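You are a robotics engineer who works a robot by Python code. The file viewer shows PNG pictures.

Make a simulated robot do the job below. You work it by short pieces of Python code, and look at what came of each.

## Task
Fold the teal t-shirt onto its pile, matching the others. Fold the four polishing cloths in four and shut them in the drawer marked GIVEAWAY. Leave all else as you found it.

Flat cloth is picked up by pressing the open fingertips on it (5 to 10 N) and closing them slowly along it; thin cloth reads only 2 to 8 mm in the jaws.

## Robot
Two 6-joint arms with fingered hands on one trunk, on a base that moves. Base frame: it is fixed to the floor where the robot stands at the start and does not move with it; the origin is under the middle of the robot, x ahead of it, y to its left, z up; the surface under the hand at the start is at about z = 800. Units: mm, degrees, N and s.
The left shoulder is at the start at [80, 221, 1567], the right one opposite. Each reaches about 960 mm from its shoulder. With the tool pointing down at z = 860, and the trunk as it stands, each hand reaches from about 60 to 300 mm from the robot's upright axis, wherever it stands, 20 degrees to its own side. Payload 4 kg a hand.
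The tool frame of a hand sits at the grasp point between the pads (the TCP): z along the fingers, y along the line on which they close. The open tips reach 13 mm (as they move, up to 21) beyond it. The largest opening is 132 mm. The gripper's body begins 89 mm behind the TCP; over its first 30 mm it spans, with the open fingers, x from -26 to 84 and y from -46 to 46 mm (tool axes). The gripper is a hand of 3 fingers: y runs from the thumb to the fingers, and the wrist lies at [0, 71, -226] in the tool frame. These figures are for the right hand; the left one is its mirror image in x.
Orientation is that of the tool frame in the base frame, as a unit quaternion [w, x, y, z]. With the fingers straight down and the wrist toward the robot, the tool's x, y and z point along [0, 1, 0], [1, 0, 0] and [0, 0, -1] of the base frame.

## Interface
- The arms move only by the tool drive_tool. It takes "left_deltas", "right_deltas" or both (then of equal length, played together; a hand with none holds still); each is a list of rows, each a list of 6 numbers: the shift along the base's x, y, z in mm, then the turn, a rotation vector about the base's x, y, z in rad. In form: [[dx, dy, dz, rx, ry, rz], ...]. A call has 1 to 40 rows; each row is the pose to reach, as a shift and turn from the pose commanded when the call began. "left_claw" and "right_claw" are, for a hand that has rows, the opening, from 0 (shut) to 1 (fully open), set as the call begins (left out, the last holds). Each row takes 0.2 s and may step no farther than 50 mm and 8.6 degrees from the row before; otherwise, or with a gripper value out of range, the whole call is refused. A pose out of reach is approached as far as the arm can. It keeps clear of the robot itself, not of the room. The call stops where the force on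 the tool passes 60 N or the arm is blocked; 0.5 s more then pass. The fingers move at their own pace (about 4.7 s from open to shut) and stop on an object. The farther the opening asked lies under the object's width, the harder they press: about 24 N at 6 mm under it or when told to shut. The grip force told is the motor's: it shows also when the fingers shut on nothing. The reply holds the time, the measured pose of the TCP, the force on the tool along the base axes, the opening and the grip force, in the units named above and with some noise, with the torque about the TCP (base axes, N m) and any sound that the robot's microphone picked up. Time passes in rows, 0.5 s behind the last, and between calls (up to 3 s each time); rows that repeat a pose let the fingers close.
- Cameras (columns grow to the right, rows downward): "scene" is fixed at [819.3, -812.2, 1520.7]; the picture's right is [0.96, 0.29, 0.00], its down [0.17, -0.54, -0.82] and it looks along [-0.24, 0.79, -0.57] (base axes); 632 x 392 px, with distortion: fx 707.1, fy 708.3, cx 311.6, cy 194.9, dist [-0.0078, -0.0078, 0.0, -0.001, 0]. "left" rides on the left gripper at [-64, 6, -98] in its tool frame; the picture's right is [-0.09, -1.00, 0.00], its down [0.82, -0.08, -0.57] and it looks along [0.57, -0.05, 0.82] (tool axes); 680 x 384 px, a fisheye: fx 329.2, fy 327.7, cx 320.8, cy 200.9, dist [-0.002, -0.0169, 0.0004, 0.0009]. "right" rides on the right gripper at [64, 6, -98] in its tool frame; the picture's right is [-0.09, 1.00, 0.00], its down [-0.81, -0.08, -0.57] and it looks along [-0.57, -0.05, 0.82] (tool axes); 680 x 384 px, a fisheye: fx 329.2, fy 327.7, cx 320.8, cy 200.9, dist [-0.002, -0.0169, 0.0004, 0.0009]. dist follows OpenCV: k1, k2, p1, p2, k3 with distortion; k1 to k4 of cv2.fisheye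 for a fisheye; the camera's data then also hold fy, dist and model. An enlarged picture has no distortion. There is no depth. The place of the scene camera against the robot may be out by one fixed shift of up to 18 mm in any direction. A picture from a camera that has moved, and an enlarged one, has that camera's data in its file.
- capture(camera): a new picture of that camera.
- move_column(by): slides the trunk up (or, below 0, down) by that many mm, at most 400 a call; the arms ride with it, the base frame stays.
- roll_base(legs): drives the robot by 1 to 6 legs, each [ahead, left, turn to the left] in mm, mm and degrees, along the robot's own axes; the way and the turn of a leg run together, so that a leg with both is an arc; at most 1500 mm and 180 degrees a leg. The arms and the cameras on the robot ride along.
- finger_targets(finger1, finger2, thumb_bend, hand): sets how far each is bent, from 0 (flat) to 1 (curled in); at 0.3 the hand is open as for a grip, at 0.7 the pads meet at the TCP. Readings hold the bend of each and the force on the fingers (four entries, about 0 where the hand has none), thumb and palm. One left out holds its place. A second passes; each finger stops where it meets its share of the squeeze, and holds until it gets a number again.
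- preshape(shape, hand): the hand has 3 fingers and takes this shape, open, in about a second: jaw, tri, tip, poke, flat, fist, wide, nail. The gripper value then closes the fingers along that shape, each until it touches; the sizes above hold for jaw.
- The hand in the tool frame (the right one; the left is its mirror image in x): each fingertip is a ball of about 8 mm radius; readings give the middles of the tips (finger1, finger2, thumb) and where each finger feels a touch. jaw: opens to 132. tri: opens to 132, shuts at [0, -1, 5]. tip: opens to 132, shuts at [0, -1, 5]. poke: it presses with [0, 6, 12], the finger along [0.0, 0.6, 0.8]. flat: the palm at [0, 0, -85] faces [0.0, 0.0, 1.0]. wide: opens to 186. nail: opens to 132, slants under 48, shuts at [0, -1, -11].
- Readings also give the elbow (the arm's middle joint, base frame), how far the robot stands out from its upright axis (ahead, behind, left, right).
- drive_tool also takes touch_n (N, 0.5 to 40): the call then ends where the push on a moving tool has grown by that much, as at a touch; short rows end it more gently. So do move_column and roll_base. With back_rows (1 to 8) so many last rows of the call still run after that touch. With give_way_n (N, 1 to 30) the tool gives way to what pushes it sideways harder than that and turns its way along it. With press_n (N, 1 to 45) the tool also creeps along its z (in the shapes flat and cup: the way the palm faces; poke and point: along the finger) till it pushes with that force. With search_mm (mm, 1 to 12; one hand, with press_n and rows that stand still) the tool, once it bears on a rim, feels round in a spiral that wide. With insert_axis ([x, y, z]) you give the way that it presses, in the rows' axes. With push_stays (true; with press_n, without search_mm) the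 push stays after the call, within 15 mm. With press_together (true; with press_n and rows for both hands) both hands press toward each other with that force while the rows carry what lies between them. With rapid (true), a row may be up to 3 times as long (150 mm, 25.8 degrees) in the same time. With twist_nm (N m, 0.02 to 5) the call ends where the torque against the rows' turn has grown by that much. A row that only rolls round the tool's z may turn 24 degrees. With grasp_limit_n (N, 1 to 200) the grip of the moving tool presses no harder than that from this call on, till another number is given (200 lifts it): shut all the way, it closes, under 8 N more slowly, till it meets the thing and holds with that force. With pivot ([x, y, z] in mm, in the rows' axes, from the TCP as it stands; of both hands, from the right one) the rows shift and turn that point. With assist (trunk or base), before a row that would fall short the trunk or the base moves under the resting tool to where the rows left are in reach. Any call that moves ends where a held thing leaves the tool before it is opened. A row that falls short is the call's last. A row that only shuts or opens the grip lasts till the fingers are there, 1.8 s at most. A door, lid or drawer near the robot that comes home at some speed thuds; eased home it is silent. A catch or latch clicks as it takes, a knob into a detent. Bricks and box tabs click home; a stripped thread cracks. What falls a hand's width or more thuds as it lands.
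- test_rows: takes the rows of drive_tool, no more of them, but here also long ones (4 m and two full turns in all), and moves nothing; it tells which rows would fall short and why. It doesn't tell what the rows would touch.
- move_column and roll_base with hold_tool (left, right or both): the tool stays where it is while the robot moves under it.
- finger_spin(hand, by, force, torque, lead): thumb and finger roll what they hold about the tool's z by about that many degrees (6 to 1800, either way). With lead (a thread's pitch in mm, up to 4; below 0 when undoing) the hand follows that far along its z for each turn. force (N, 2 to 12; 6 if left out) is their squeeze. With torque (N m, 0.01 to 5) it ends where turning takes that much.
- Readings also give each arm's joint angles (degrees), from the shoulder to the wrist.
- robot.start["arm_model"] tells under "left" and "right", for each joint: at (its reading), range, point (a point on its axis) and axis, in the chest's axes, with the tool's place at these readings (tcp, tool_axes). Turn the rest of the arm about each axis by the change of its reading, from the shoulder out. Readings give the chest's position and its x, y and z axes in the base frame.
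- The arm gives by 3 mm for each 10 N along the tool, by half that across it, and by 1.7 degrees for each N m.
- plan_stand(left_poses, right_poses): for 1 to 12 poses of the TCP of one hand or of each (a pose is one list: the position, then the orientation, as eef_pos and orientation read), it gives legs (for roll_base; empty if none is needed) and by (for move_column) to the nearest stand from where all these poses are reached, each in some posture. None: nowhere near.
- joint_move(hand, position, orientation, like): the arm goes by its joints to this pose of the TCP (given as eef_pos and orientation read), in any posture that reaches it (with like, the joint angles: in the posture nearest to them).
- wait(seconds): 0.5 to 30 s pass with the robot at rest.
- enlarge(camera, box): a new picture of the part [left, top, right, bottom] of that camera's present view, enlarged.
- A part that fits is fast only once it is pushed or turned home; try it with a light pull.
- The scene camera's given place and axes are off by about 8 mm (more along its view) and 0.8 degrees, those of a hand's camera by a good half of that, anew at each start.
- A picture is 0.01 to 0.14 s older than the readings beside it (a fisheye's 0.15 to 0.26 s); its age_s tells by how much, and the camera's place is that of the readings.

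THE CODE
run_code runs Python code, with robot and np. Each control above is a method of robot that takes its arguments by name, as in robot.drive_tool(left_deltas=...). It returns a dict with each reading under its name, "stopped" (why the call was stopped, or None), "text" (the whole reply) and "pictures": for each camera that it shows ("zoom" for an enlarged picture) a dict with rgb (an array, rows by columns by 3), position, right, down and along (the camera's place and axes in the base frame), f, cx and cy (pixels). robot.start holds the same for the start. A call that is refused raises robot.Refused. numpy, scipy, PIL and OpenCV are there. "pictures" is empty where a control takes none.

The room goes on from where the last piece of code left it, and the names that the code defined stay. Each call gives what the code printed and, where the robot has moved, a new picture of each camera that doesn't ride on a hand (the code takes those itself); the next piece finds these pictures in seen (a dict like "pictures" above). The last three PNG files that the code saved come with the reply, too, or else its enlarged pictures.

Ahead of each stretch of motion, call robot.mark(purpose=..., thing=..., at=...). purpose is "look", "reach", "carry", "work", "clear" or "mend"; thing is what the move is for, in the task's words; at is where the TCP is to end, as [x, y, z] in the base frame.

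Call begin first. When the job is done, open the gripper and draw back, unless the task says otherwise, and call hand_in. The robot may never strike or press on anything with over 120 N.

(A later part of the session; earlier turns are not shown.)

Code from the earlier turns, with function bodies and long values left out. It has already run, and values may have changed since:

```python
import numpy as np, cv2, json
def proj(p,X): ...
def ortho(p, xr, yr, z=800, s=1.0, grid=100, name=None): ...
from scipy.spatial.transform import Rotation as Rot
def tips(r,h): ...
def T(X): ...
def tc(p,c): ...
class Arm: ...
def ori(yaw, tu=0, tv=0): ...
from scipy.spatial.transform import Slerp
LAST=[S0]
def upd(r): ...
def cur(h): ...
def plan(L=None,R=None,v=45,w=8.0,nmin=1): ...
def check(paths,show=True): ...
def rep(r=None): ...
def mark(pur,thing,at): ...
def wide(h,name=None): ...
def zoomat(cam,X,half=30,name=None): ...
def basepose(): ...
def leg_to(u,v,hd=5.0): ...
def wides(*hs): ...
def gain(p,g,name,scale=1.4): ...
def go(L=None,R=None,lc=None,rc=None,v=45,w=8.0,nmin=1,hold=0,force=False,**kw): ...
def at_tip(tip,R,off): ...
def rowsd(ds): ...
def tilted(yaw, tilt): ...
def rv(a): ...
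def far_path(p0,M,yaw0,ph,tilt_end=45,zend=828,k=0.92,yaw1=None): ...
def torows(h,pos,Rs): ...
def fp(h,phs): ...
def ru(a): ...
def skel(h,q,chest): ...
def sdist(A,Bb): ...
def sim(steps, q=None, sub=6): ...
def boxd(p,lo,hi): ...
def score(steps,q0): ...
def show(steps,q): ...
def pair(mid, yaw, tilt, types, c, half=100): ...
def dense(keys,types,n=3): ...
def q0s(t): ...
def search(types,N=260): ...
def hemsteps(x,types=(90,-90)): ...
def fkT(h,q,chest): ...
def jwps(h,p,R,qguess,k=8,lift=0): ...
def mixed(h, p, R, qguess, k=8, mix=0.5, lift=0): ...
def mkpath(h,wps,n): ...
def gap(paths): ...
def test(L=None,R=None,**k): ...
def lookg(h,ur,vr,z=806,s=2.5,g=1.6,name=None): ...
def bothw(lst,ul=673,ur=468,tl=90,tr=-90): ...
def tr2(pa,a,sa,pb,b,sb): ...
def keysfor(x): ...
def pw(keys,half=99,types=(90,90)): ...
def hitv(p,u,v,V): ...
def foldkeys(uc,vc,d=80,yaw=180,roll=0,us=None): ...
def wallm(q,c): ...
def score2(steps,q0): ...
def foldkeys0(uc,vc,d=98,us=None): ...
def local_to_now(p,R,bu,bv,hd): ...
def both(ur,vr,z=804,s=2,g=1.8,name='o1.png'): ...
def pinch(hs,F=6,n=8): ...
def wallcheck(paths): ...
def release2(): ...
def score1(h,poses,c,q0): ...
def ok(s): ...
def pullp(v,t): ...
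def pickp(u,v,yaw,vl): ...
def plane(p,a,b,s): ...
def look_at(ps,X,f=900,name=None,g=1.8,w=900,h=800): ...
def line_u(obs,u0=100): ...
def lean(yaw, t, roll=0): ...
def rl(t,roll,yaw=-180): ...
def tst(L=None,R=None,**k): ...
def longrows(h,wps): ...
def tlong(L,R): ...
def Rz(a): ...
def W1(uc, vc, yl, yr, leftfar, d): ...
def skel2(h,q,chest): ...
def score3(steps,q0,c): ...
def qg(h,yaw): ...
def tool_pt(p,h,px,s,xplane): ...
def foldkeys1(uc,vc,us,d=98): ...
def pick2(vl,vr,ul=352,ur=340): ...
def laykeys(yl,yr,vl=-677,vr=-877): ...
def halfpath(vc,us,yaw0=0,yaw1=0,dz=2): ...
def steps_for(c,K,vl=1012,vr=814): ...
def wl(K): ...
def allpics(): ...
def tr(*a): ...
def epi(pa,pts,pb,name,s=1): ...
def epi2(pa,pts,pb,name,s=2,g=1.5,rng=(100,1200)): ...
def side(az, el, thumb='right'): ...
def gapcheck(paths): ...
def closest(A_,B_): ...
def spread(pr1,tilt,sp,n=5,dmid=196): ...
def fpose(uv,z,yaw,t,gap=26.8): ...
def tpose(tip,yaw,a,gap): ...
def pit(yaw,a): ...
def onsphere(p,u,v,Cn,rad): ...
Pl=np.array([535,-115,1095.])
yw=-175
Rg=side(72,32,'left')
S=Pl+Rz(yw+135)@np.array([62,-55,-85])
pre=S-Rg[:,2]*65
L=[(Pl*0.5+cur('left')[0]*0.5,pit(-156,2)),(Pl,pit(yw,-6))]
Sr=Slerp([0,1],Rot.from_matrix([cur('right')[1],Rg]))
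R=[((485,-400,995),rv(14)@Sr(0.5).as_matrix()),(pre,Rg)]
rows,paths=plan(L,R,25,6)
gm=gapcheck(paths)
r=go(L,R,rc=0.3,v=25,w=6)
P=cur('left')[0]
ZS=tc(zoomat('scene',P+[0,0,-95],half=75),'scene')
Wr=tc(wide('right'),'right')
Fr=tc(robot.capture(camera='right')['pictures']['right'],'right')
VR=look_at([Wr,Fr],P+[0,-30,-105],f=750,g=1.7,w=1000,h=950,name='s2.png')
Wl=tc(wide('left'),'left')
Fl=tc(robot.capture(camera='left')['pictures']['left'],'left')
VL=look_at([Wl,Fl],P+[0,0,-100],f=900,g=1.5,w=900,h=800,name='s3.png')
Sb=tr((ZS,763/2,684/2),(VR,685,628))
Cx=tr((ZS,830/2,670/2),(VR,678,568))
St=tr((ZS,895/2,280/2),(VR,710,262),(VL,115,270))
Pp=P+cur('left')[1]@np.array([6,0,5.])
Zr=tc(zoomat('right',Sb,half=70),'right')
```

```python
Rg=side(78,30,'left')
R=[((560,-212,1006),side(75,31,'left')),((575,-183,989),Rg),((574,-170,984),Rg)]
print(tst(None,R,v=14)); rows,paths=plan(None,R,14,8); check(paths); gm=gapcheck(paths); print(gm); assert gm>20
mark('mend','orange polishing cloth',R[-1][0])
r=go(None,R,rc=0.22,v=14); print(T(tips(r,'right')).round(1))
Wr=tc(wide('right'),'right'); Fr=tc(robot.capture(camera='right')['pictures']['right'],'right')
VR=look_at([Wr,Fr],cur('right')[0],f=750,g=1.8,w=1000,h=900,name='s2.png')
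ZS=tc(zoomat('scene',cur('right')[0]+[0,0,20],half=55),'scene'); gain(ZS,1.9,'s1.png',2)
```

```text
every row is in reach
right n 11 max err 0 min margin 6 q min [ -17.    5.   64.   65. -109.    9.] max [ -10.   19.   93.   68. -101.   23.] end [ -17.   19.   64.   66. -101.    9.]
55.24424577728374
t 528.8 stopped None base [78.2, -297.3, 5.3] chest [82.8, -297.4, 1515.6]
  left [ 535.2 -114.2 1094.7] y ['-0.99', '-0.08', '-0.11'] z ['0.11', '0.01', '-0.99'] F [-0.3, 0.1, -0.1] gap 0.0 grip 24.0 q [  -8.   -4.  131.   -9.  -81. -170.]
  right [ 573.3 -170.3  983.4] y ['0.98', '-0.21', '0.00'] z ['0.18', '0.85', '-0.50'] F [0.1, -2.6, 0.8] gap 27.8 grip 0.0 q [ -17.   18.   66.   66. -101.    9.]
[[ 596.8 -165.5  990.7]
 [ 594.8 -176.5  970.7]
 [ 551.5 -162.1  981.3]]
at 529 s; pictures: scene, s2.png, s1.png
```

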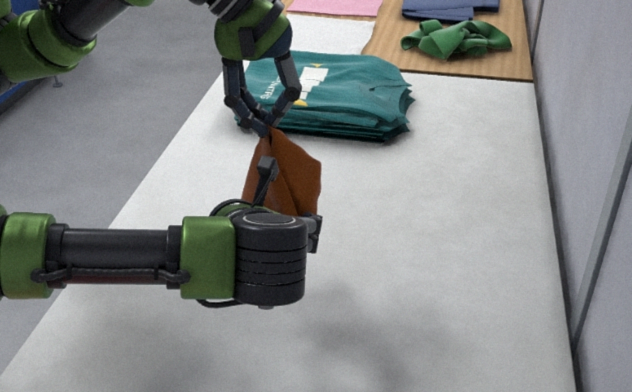

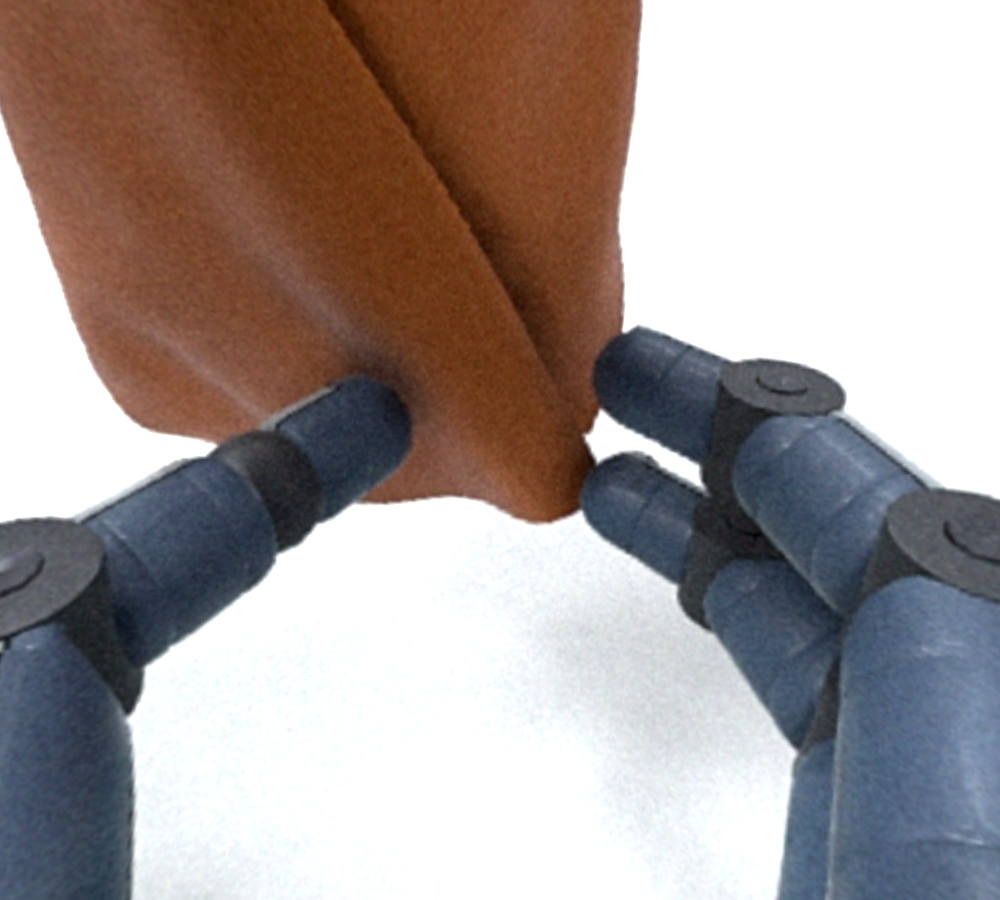

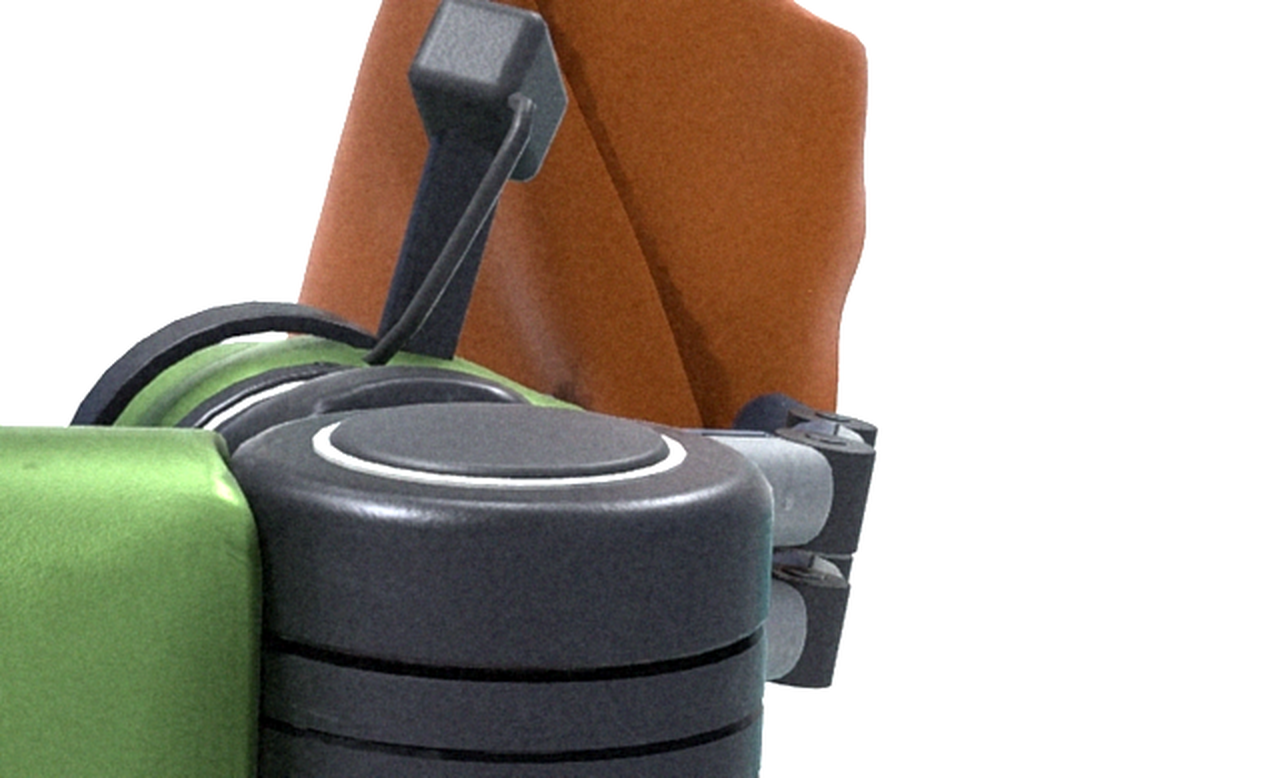

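```python
Rr=cur('right')[1]; Rp=ori(0,45); Sr=Slerp([0,1],Rot.from_matrix([Rr,Rp]))
R=[((555,-235,1012),side(72,30,'left'),1),((485,-400,995),rv(14)@Sr(0.5).as_matrix(),2.6),((450,-521,940),Rp,4)]
L=[((540,-105,1090),pit(-172,-5),1),((585,-60,1045),pit(-160,-6),2.6),((605,-35,1000),pit(-155,-8),4)]
print(tst(L,R,v=30,w=7)); rows,paths=plan(L,R,30,7); gm=gapcheck(paths); print(gm); assert gm>20
mark('mend','orange polishing cloth',(530,-195,828))
go(L,R,rc=0.3,v=30,w=7)
d=np.array([np.cos(np.radians(245)),np.sin(np.radians(245)),0]); p0=np.array([605,-35,0.])
def lean_to(yaw,t,d): return Rot.from_rotvec(np.cross([0,0,1],d)*np.radians(t)).as_matrix()@ori(yaw)
L=[(p0+d*s+[0,0,z],lean_to(-155,t,d)) for s,z,t in[(20,975,10),(60,940,14),(105,895,20),(145,855,26),(178,828,30)]]
print(tst(L,None,v=16)); rows,paths=plan(L,None,16,8); check(paths); gm=gapcheck(paths); print(gm); assert gm>20
r=go(L,None,v=16); print(r['left_fingertips'])
ZS=tc(zoomat('scene',[560,-130,815],half=75),'scene'); gain(ZS,1.4,'s2.png',2)
Wl,Fl=lookg('left',(450,700),(-250,20),z=808,s=3,g=1.5,name='o1.png')
```

```text
every row is in reach
57.51030822231142
t 533.4 stopped None base [78.2, -297.3, 5.3] chest [81.6, -298.1, 1515.6]
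  left [ 604.7  -35.7 1000.2] y ['-0.90', '-0.42', '-0.13'] z ['0.12', '0.06', '-0.99'] F [-0.5, -0.2, 0.5] gap 0.0 grip 23.7 q [   0.    1.  108.  -20.  -65. -154.]
  right [ 449.5 -521.8  940.8] y ['0.71', '-0.00', '0.71'] z ['0.71', '-0.00', '-0.71'] F [-0.4, -0.7, 0.0] gap 39.3 grip 0.1 q [ -1. -28. 121.  -0. -89.   1.]
every row is in reach
left n 19 max err 0 min margin 18 q min [ -40.   -2.   66.  -70.  -71. -154.] max [ -0.   4. 106. -21. -62. -98.] end [-40.   4.  66. -70. -71. -98.]
65.06367360278489
t 537.9 stopped None base [78.2, -297.3, 5.3] chest [81.2, -298.8, 1515.6]
  left [ 529.7 -196.5  828.6] y ['-0.86', '-0.33', '-0.39'] z ['0.22', '0.45', '-0.86'] F [-0.6, 1.1, 1.8] gap 0.0 grip 24.5 q [-40.   4.  67. -70. -71. -98.]
  right [ 449.7 -522.1  941. ] y ['0.71', '-0.00', '0.71'] z ['0.71', '-0.00', '-0.71'] F [-0.7, -0.4, 0.1] gap 39.3 grip 0.1 q [ -1. -28. 121.  -0. -89.   1.]
[[-11.9, -2.3, 3.8], [12.3, 5.1, 6.3], [0.4, -2.9, 2.2]]
at 538 s; pictures: scene, s2.png, o1.png
```

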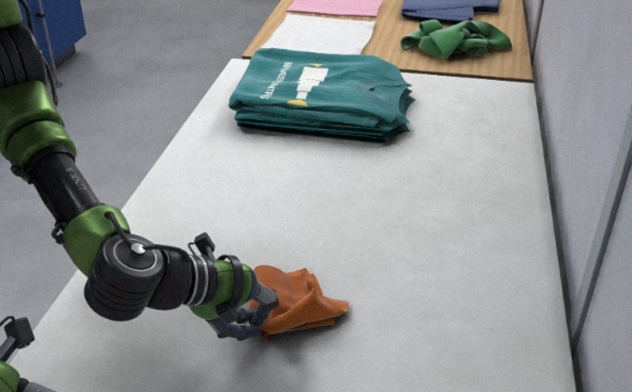

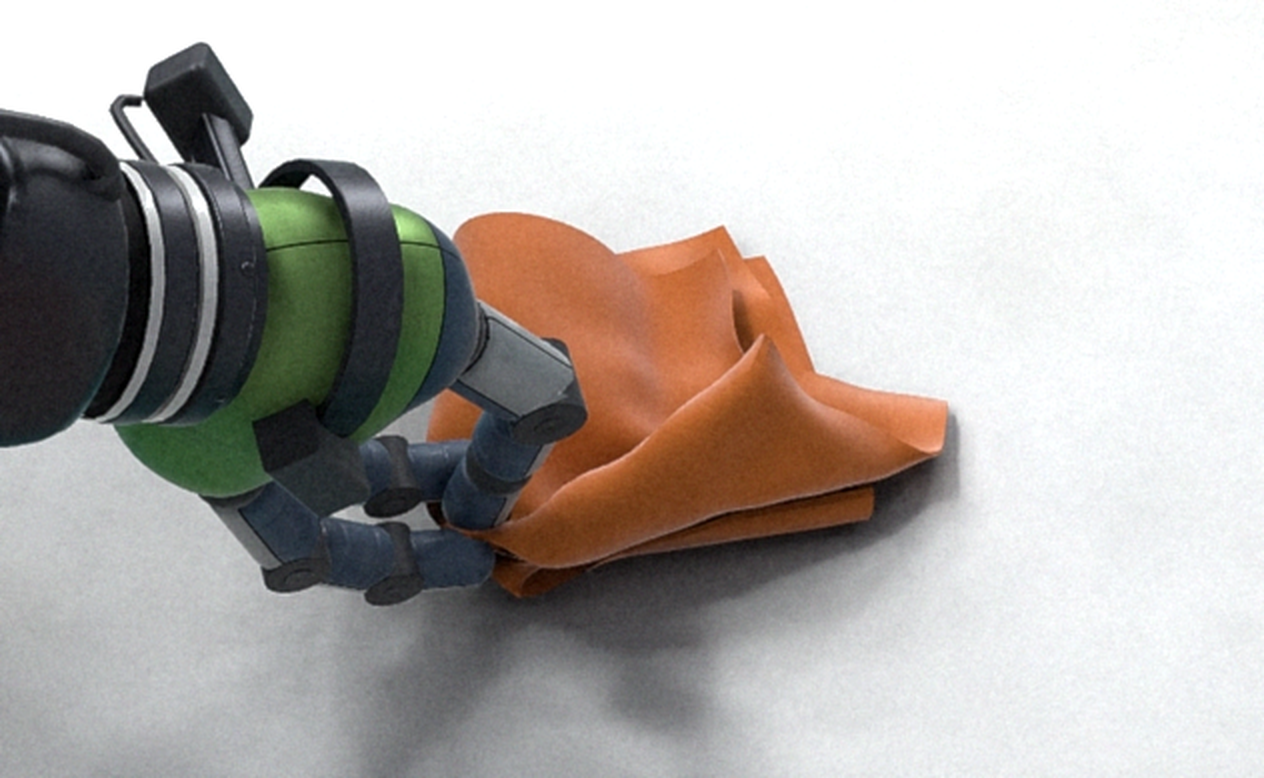

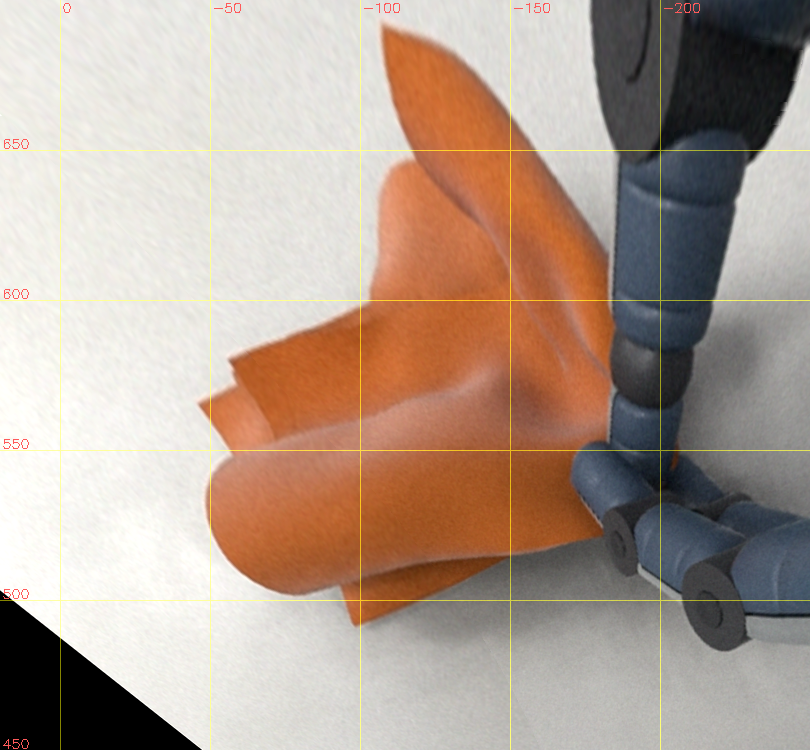

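```python
pl,Rl=cur('left')
L=[(pl+d*3+[0,0,2],lean_to(-155,26,d),2),(pl+d*12+[0,0,10],lean_to(-155,20,d),4),(pl+d*10+[0,0,40],lean_to(-150,10,d),6),((565,-170,900),pit(-130,0),9)]
mark('mend','orange polishing cloth',L[-1][0])
r=go(L,None,lc=0.25,v=25,nmin=9)
ZS=tc(zoomat('scene',[565,-125,815],half=62),'scene'); gain(ZS,1.4,'s2.png',2)
Wl,Fl=lookg('left',(450,700),(-250,0),z=810,s=3.4,g=1.5,name='o1.png'); print(Wl['position'])
```

```text
t 540.6 stopped None base [78.2, -297.3, 5.3] chest [81.5, -298.5, 1515.6]
  left [ 565.1 -169.7  899.8] y ['-0.64', '-0.76', '0.00'] z ['-0.00', '-0.00', '-1.00'] F [0.2, -0.2, -0.3] gap 34.4 grip 0.1 q [ -20.    5.   89.  -38.  -80. -108.]
  right [ 449.5 -521.9  941.1] y ['0.71', '-0.00', '0.71'] z ['0.71', '-0.00', '-0.71'] F [-0.5, -0.4, 0.1] gap 39.3 grip 0.0 q [ -1. -28. 121.  -0. -89.   1.]
[ 510.  -141.3  994.4]
at 541 s; pictures: scene, s2.png, o1.png
```

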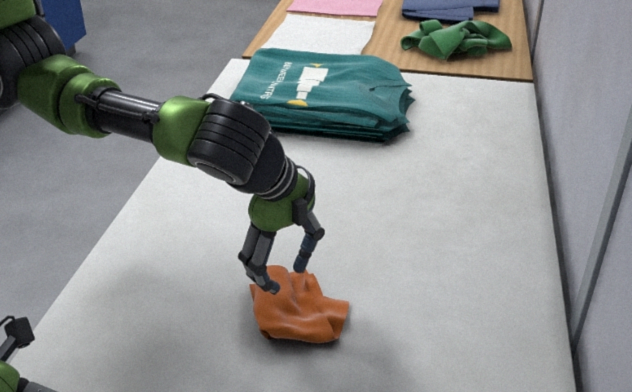

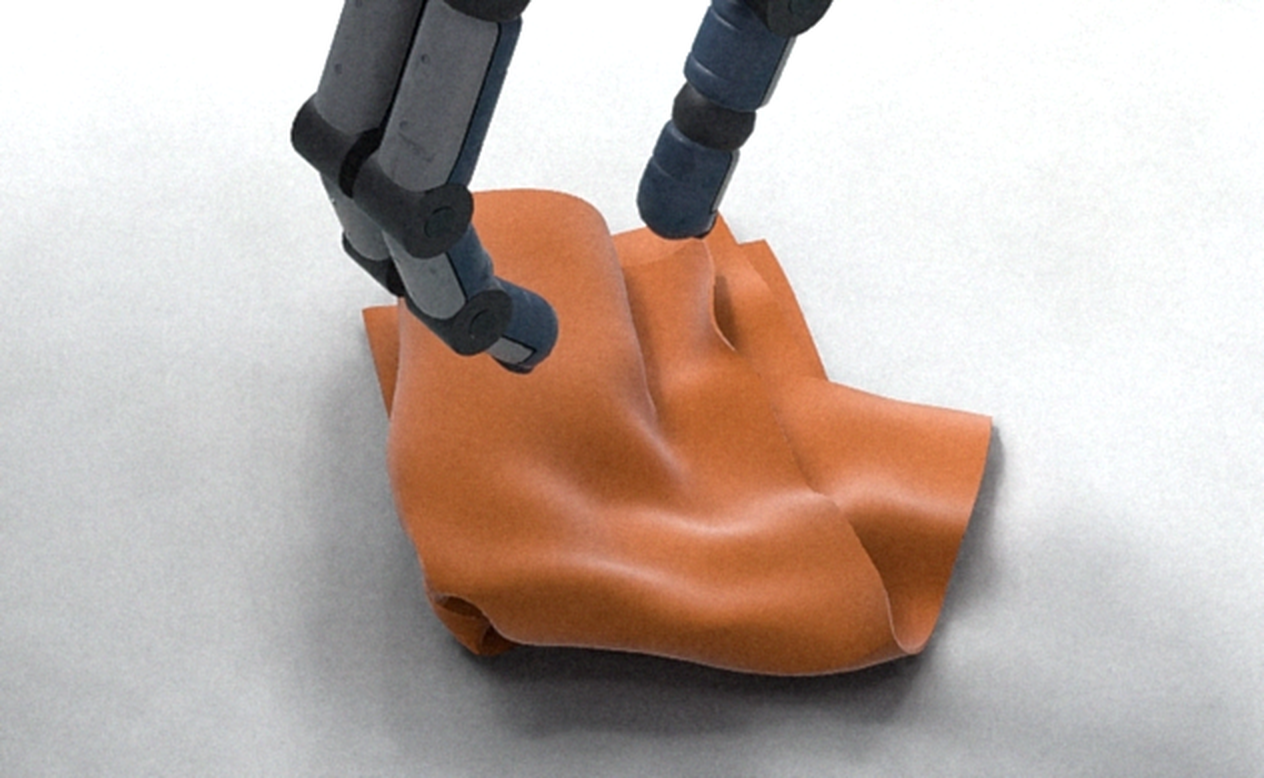

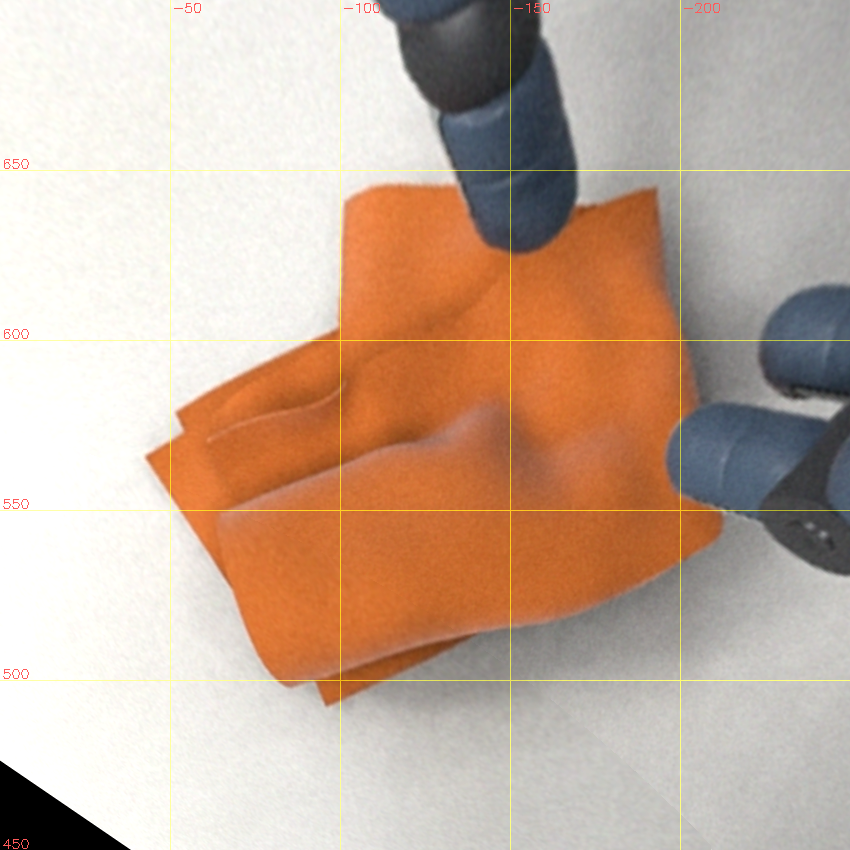

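```python
Zl=tc(zoomat('left',[630,-120,812],half=60),'left'); V3=look_at([Wl,Fl,Zl],[630,-125,812],f=1500,g=1.5,w=900,h=800,name='s1.png')
ZS2=tc(zoomat('scene',[625,-130,812],half=30),'scene'); gain(ZS2,1.5,'s2.png',2)
px=proj(V3,np.array([640,-101,810.])); print(px); Q=tr((ZS,990/2,417/2),(V3,*px))
px=proj(V3,np.array([644,-192,810.])); tr((ZS,915/2,655/2),(V3,*px))
```

```text
[302.3 335.2]
[645.7 -99.7 800.3] [1.1 1.1]
[ 642.2 -191.3  812.5] [0.1 0.1]
at 541 s; pictures: s1.png, s2.png
```

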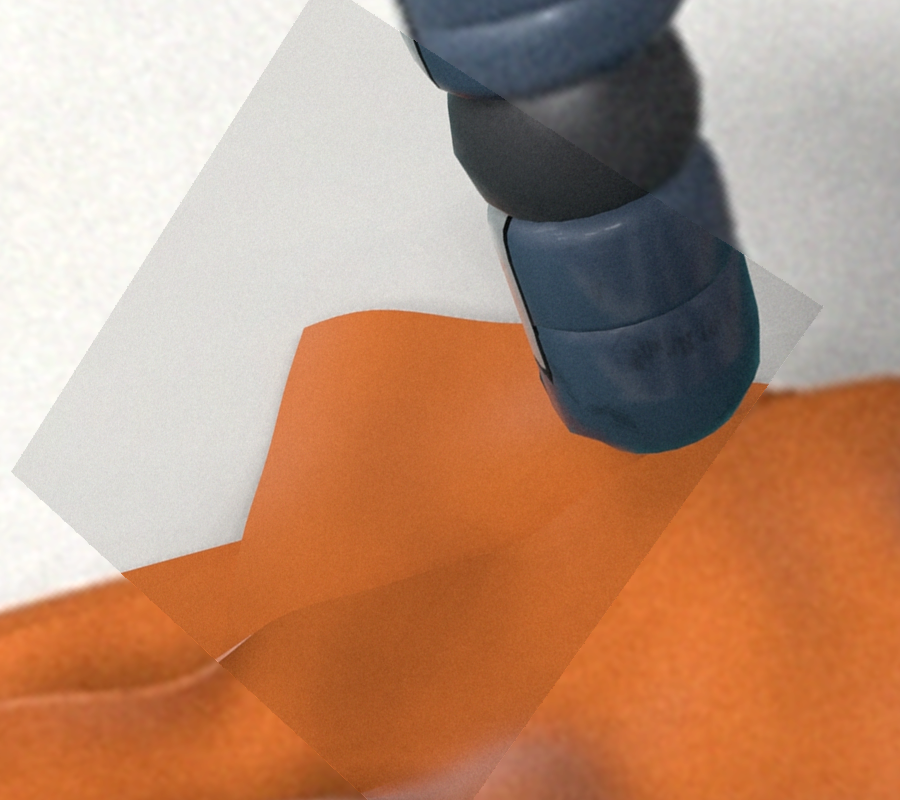

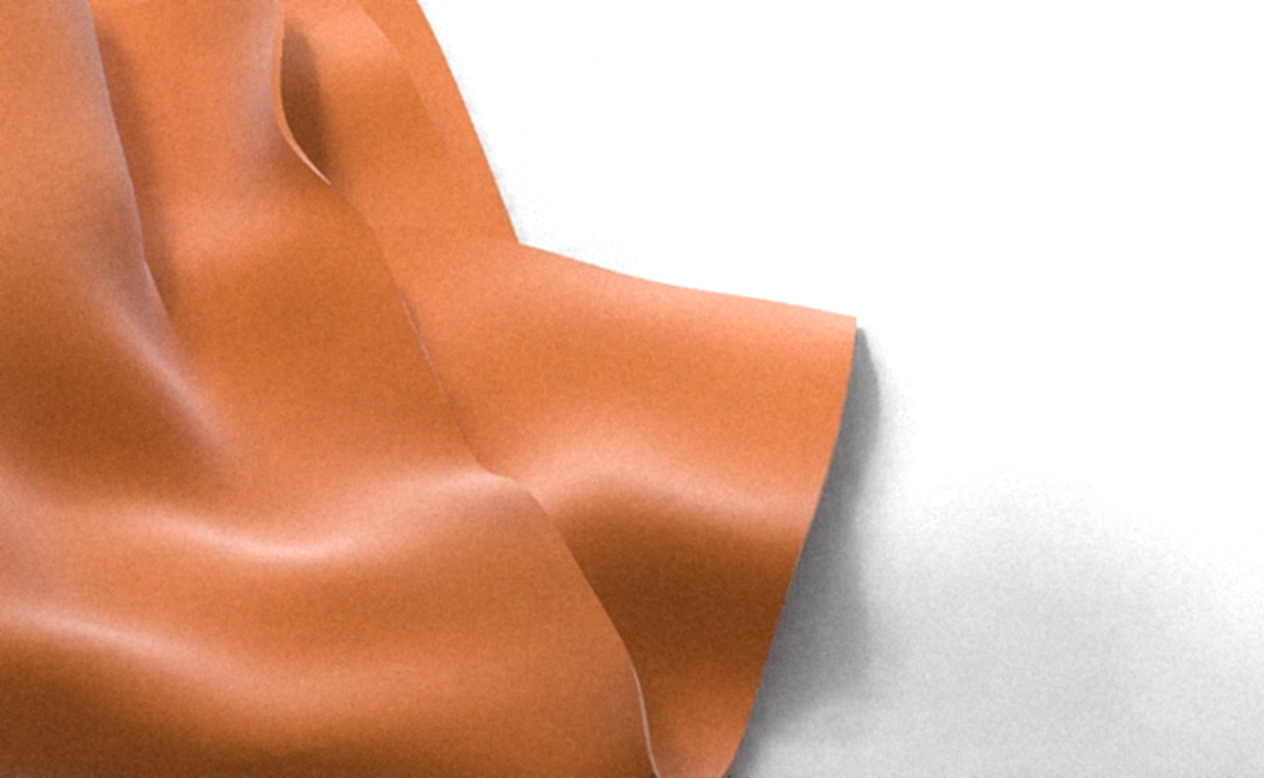

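```python
mark('mend','orange polishing cloth',(640,-119,816))
r=upd(robot.roll_base(legs=[leg_to(110,-200,5)])); print(basepose()); rep(r)
tip=np.array([619,-118,809.5]); P0=tpose(tip,0,1,26)
L=[((628,-100,890),pit(-70,10)),(P0[0]+[0,0,22],pit(0,5))]
print(tst(L,None,v=25,w=8.4), tst(L+[P0],None,v=25,w=8.4))
go(L,None,lc=0.2,v=25,w=8.4)
Wl,Fl=lookg('left',(560,700),(-190,-50),z=806,s=5,g=1.4,name='o1.png')
ZS2=tc(zoomat('scene',[630,-125,815],half=30),'scene'); gain(ZS2,1.5,'s2.png',2)
```

```text
(array([ 116. , -198.9]), 4.9)
t 542.6 stopped None base [132.9, -188.0, 4.9] chest [130.4, -191.2, 1515.6]
  left [623.7 -67.8 900.1] y ['-0.65', '-0.76', '0.00'] z ['-0.00', '0.00', '-1.00'] F [-0.1, 0.5, 0.0] gap 34.4 grip 0.0 q [ -20.    5.   89.  -38.  -80. -108.]
  right [ 507.1 -419.9  941.2] y ['0.71', '-0.00', '0.71'] z ['0.71', '-0.00', '-0.71'] F [-0.7, -0.7, -0.5] gap 39.3 grip 0.1 q [ -1. -28. 121.  -0. -89.   1.]
every row is in reach left hand would fall short: row 13 (row 13: joint 5 at its end (1 is at the shoulder); short by 3.0 mm and 7.0 degrees; another posture of the arm reaches the last pose; with assist the robot looks for a place from which the rows 
t 546.7 stopped None base [132.9, -188.0, 4.9] chest [132.0, -189.9, 1515.6]
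  left [ 641.1 -117.4  835.4] y ['1.00', '0.00', '0.09'] z ['0.09', '0.00', '-1.00'] F [0.1, 0.2, 0.4] gap 26.7 grip 0.0 q [ -16.   26.   49.    9. -108.   16.]
  right [ 508.1 -419.3  941. ] y ['0.71', '-0.00', '0.71'] z ['0.71', '-0.00', '-0.71'] F [-0.5, -0.6, -0.2] gap 39.3 grip 0.1 q [ -1. -28. 122.  -0. -89.   1.]
at 547 s; pictures: scene, o1.png, s2.png
```

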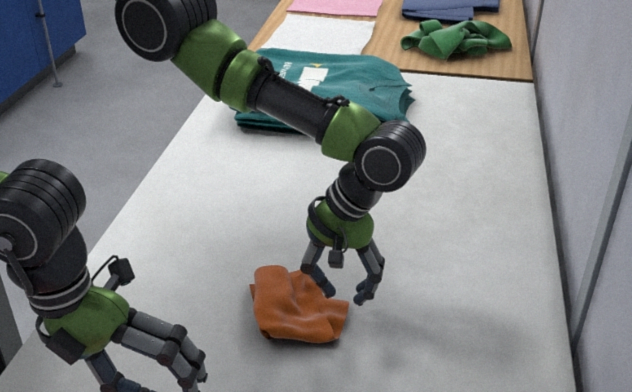

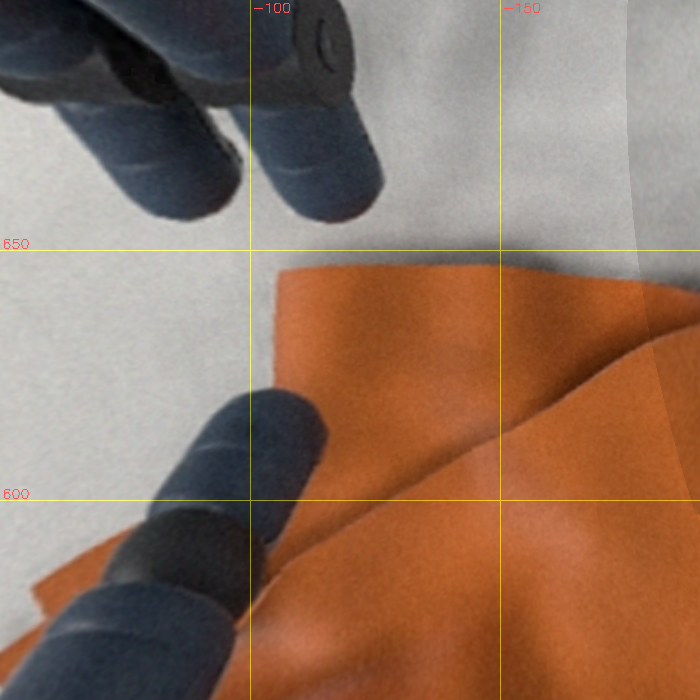

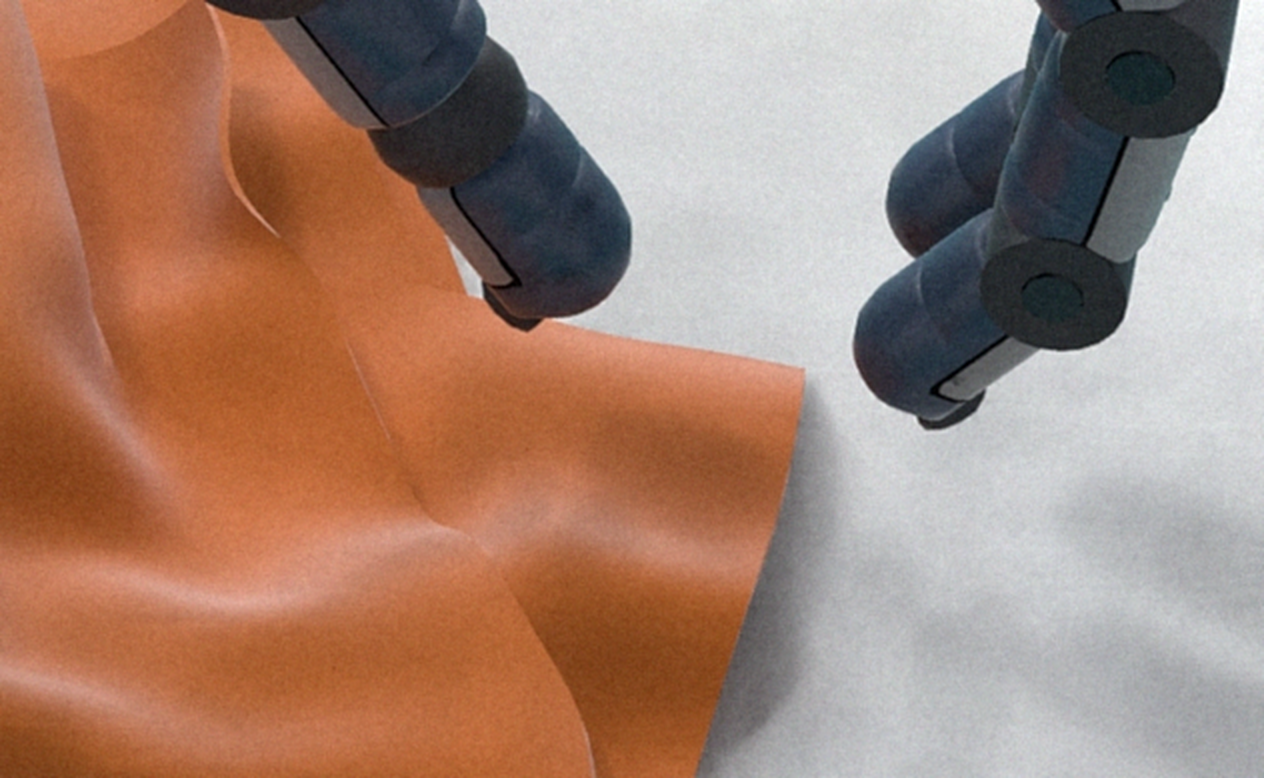

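```python
tip=np.array([616,-122,808.8])
P0=tpose(tip,0,1,26.5); print(tst([P0],None,v=9))
go([P0],None,v=9); r=LAST[0]; print(T(tips(r,'left')).round(1).tolist())
ZS2=tc(zoomat('scene',[630,-125,815],half=30),'scene'); gain(ZS2,1.5,'s1.png',2)
go([tpose(tip,0,3,17)+(1,),tpose(tip,0,12,8)+(2,),tpose(tip+[0,0,1],0,16,0)+(3,)],None,lc=0,nmin=6,hold=2,grasp_limit_n=18); r=LAST[0]; print(r['left_fingertips'])
ZS2=tc(zoomat('scene',[630,-125,815],half=30),'scene'); gain(ZS2,1.5,'s2.png',2)
Wl=tc(wide('left'),'left'); Fl=tc(robot.capture(camera='left')['pictures']['left'],'left')
V2=look_at([Wl,Fl],cur('left')[0],f=750,g=1.7,w=900,h=800,name='s3.png')
```

```text
every row is in reach
t 548.0 stopped None base [132.9, -188.0, 4.9] chest [130.9, -189.9, 1515.8]
  left [ 638.3 -121.6  816.3] y ['1.00', '-0.01', '0.02'] z ['0.02', '-0.00', '-1.00'] F [0.1, 1.4, 7.4] gap 27.1 grip 0.1 q [ -16.   33.   32.   10. -103.   14.]
  right [ 507.3 -419.1  941.1] y ['0.71', '-0.00', '0.71'] z ['0.71', '-0.00', '-0.71'] F [-0.9, -0.7, -0.4] gap 39.3 grip 0.0 q [ -1. -28. 121.  -0. -89.   1.]
[[659.0, -134.3, 811.3], [659.8, -110.4, 811.2], [617.5, -121.6, 812.6]]
t 550.0 stopped None base [133.0, -188.0, 4.9] chest [131.5, -190.0, 1515.6]
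  left [ 625.  -122.8  815.7] y ['0.96', '0.01', '0.28'] z ['0.28', '-0.01', '-0.96'] F [1.3, 0.4, 6.6] gap 0.0 grip 17.8 q [ -18.   15.   63.    8. -100.   18.]
  right [ 508.4 -419.3  940.9] y ['0.71', '-0.00', '0.71'] z ['0.71', '-0.01', '-0.71'] F [-0.1, -0.4, -0.3] gap 39.3 grip 0.2 q [ -1. -28. 121.  -0. -89.   1.]
[[-11.4, 1.7, 5.8], [11.8, 2.1, 5.0], [0.3, -1.5, 1.8]]
at 550 s; pictures: scene, s1.png, s2.png, s3.png
```

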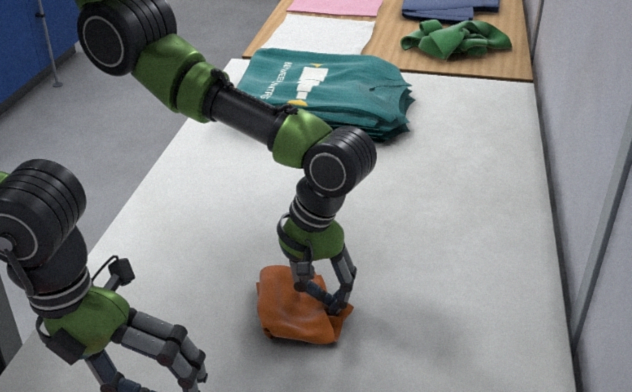

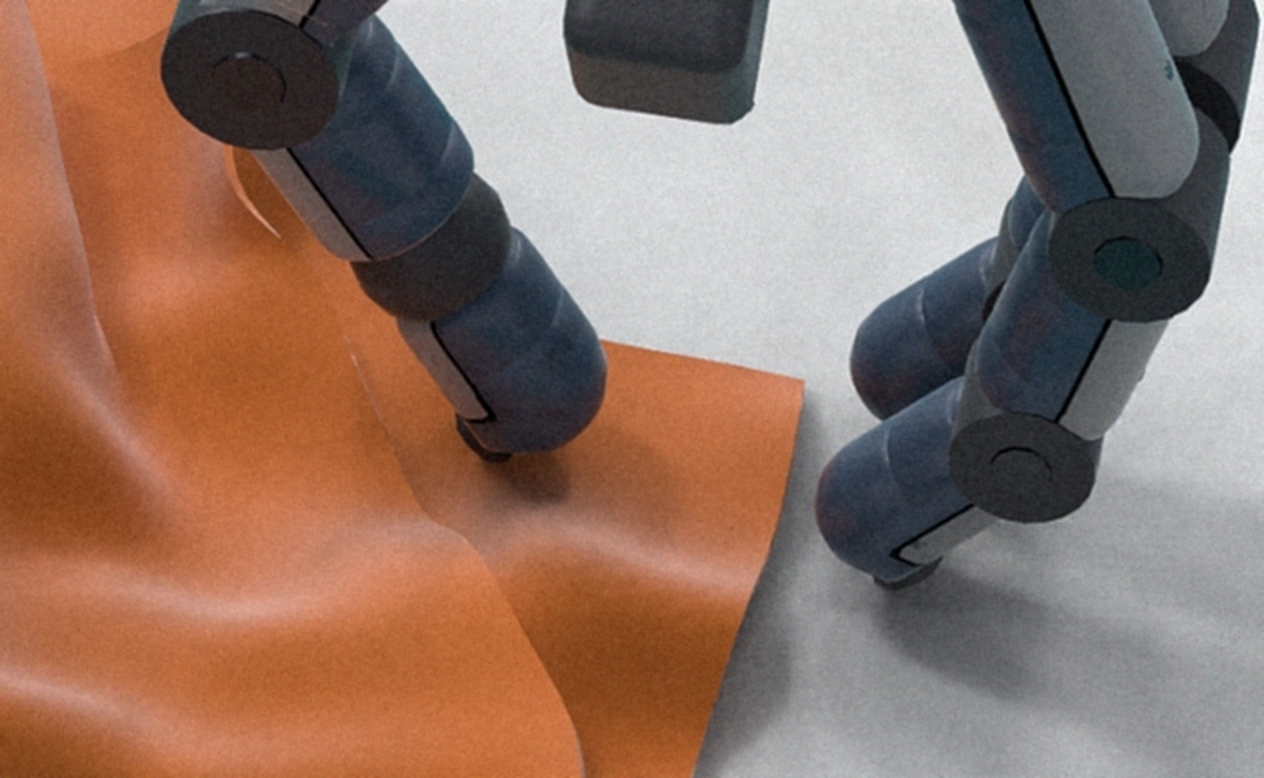

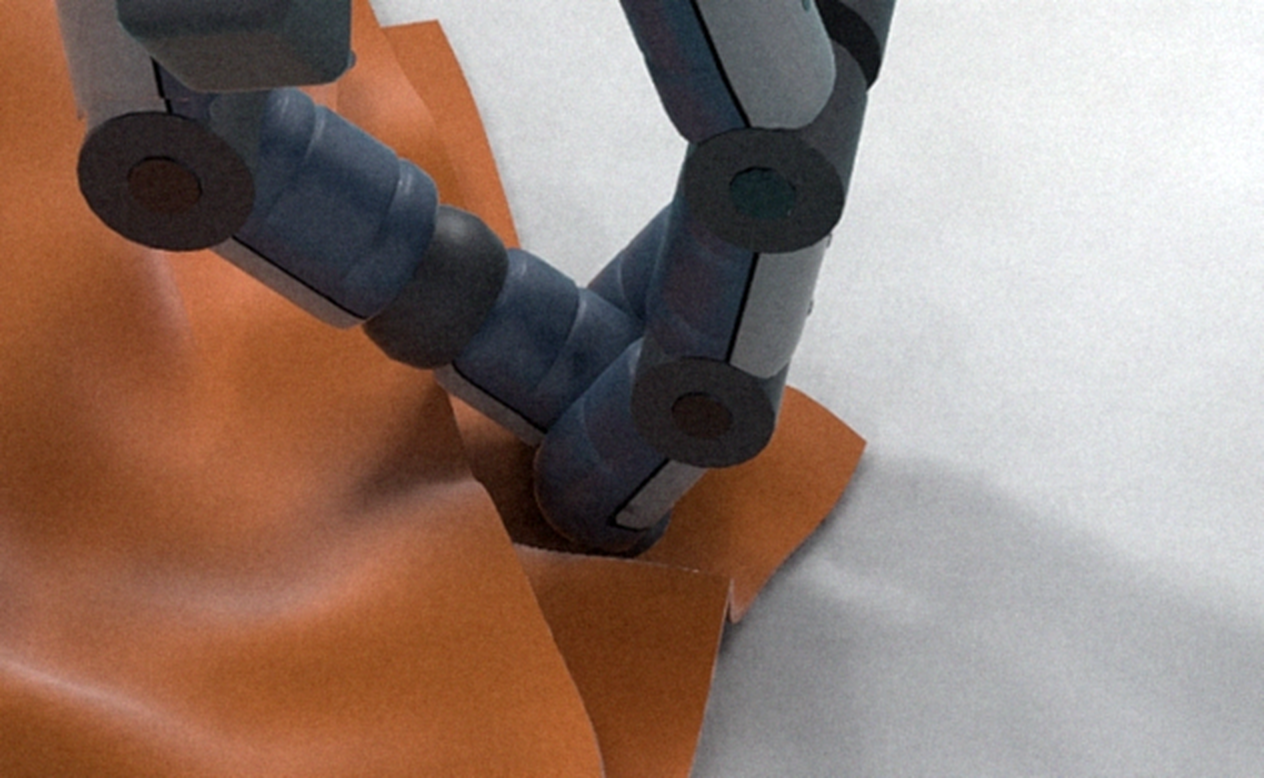

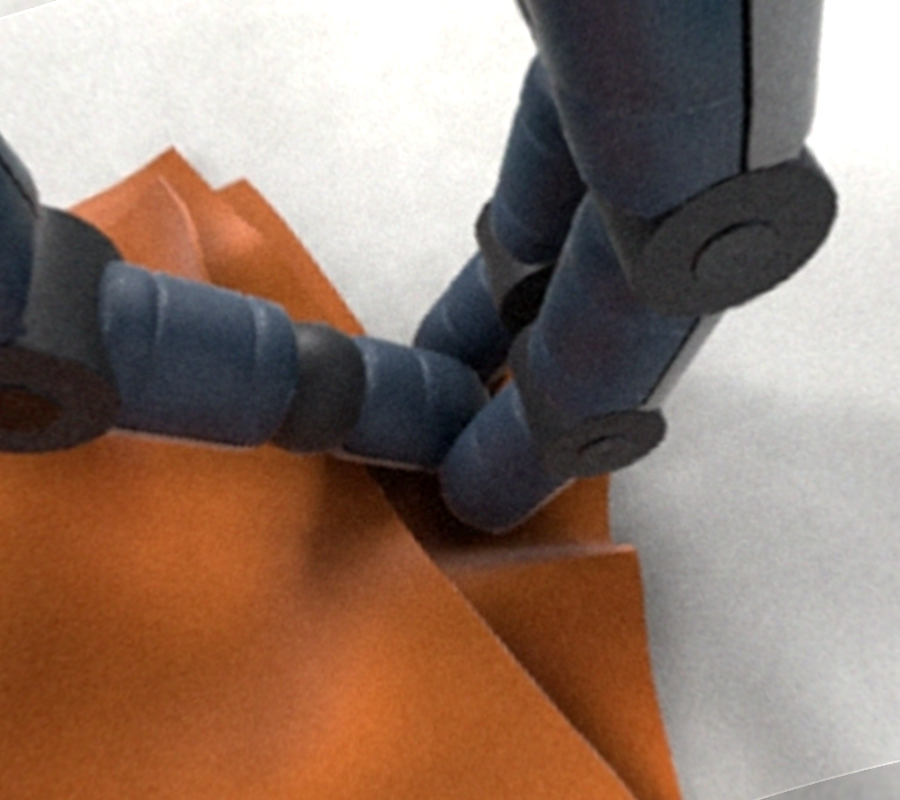

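```python
pl,Rl=cur('left')
mark('mend','orange polishing cloth',(634,-124,838))
go([(pl+[2,0,8],ori(0,12),1),((634,-124,838),ori(0,6),3)],None,lc=0.19,nmin=5,v=15)
Wl,Fl=lookg('left',(560,700),(-190,-50),z=803,s=5,g=1.4,name='o1.png')
ZS2=tc(zoomat('scene',[630,-125,815],half=30),'scene'); gain(ZS2,1.5,'s2.png',2); ortho(ZS2,(560,700),(-190,-50),z=803,s=5,grid=50,name='o2.png')
```

```text
t 551.4 stopped None base [132.9, -188.0, 4.9] chest [132.1, -190.0, 1515.6]
  left [ 632.  -123.6  835.7] y ['0.99', '-0.00', '0.10'] z ['0.10', '0.01', '-0.99'] F [-0.5, 0.0, 0.3] gap 24.1 grip 0.1 q [ -17.   23.   53.    9. -109.   17.]
  right [ 508.2 -419.3  941. ] y ['0.71', '-0.00', '0.71'] z ['0.71', '-0.00', '-0.71'] F [-0.5, -0.3, -0.5] gap 39.3 grip 0.0 q [ -1. -28. 122.  -0. -89.   1.]
at 551 s; pictures: scene, o1.png, s2.png, o2.png
```

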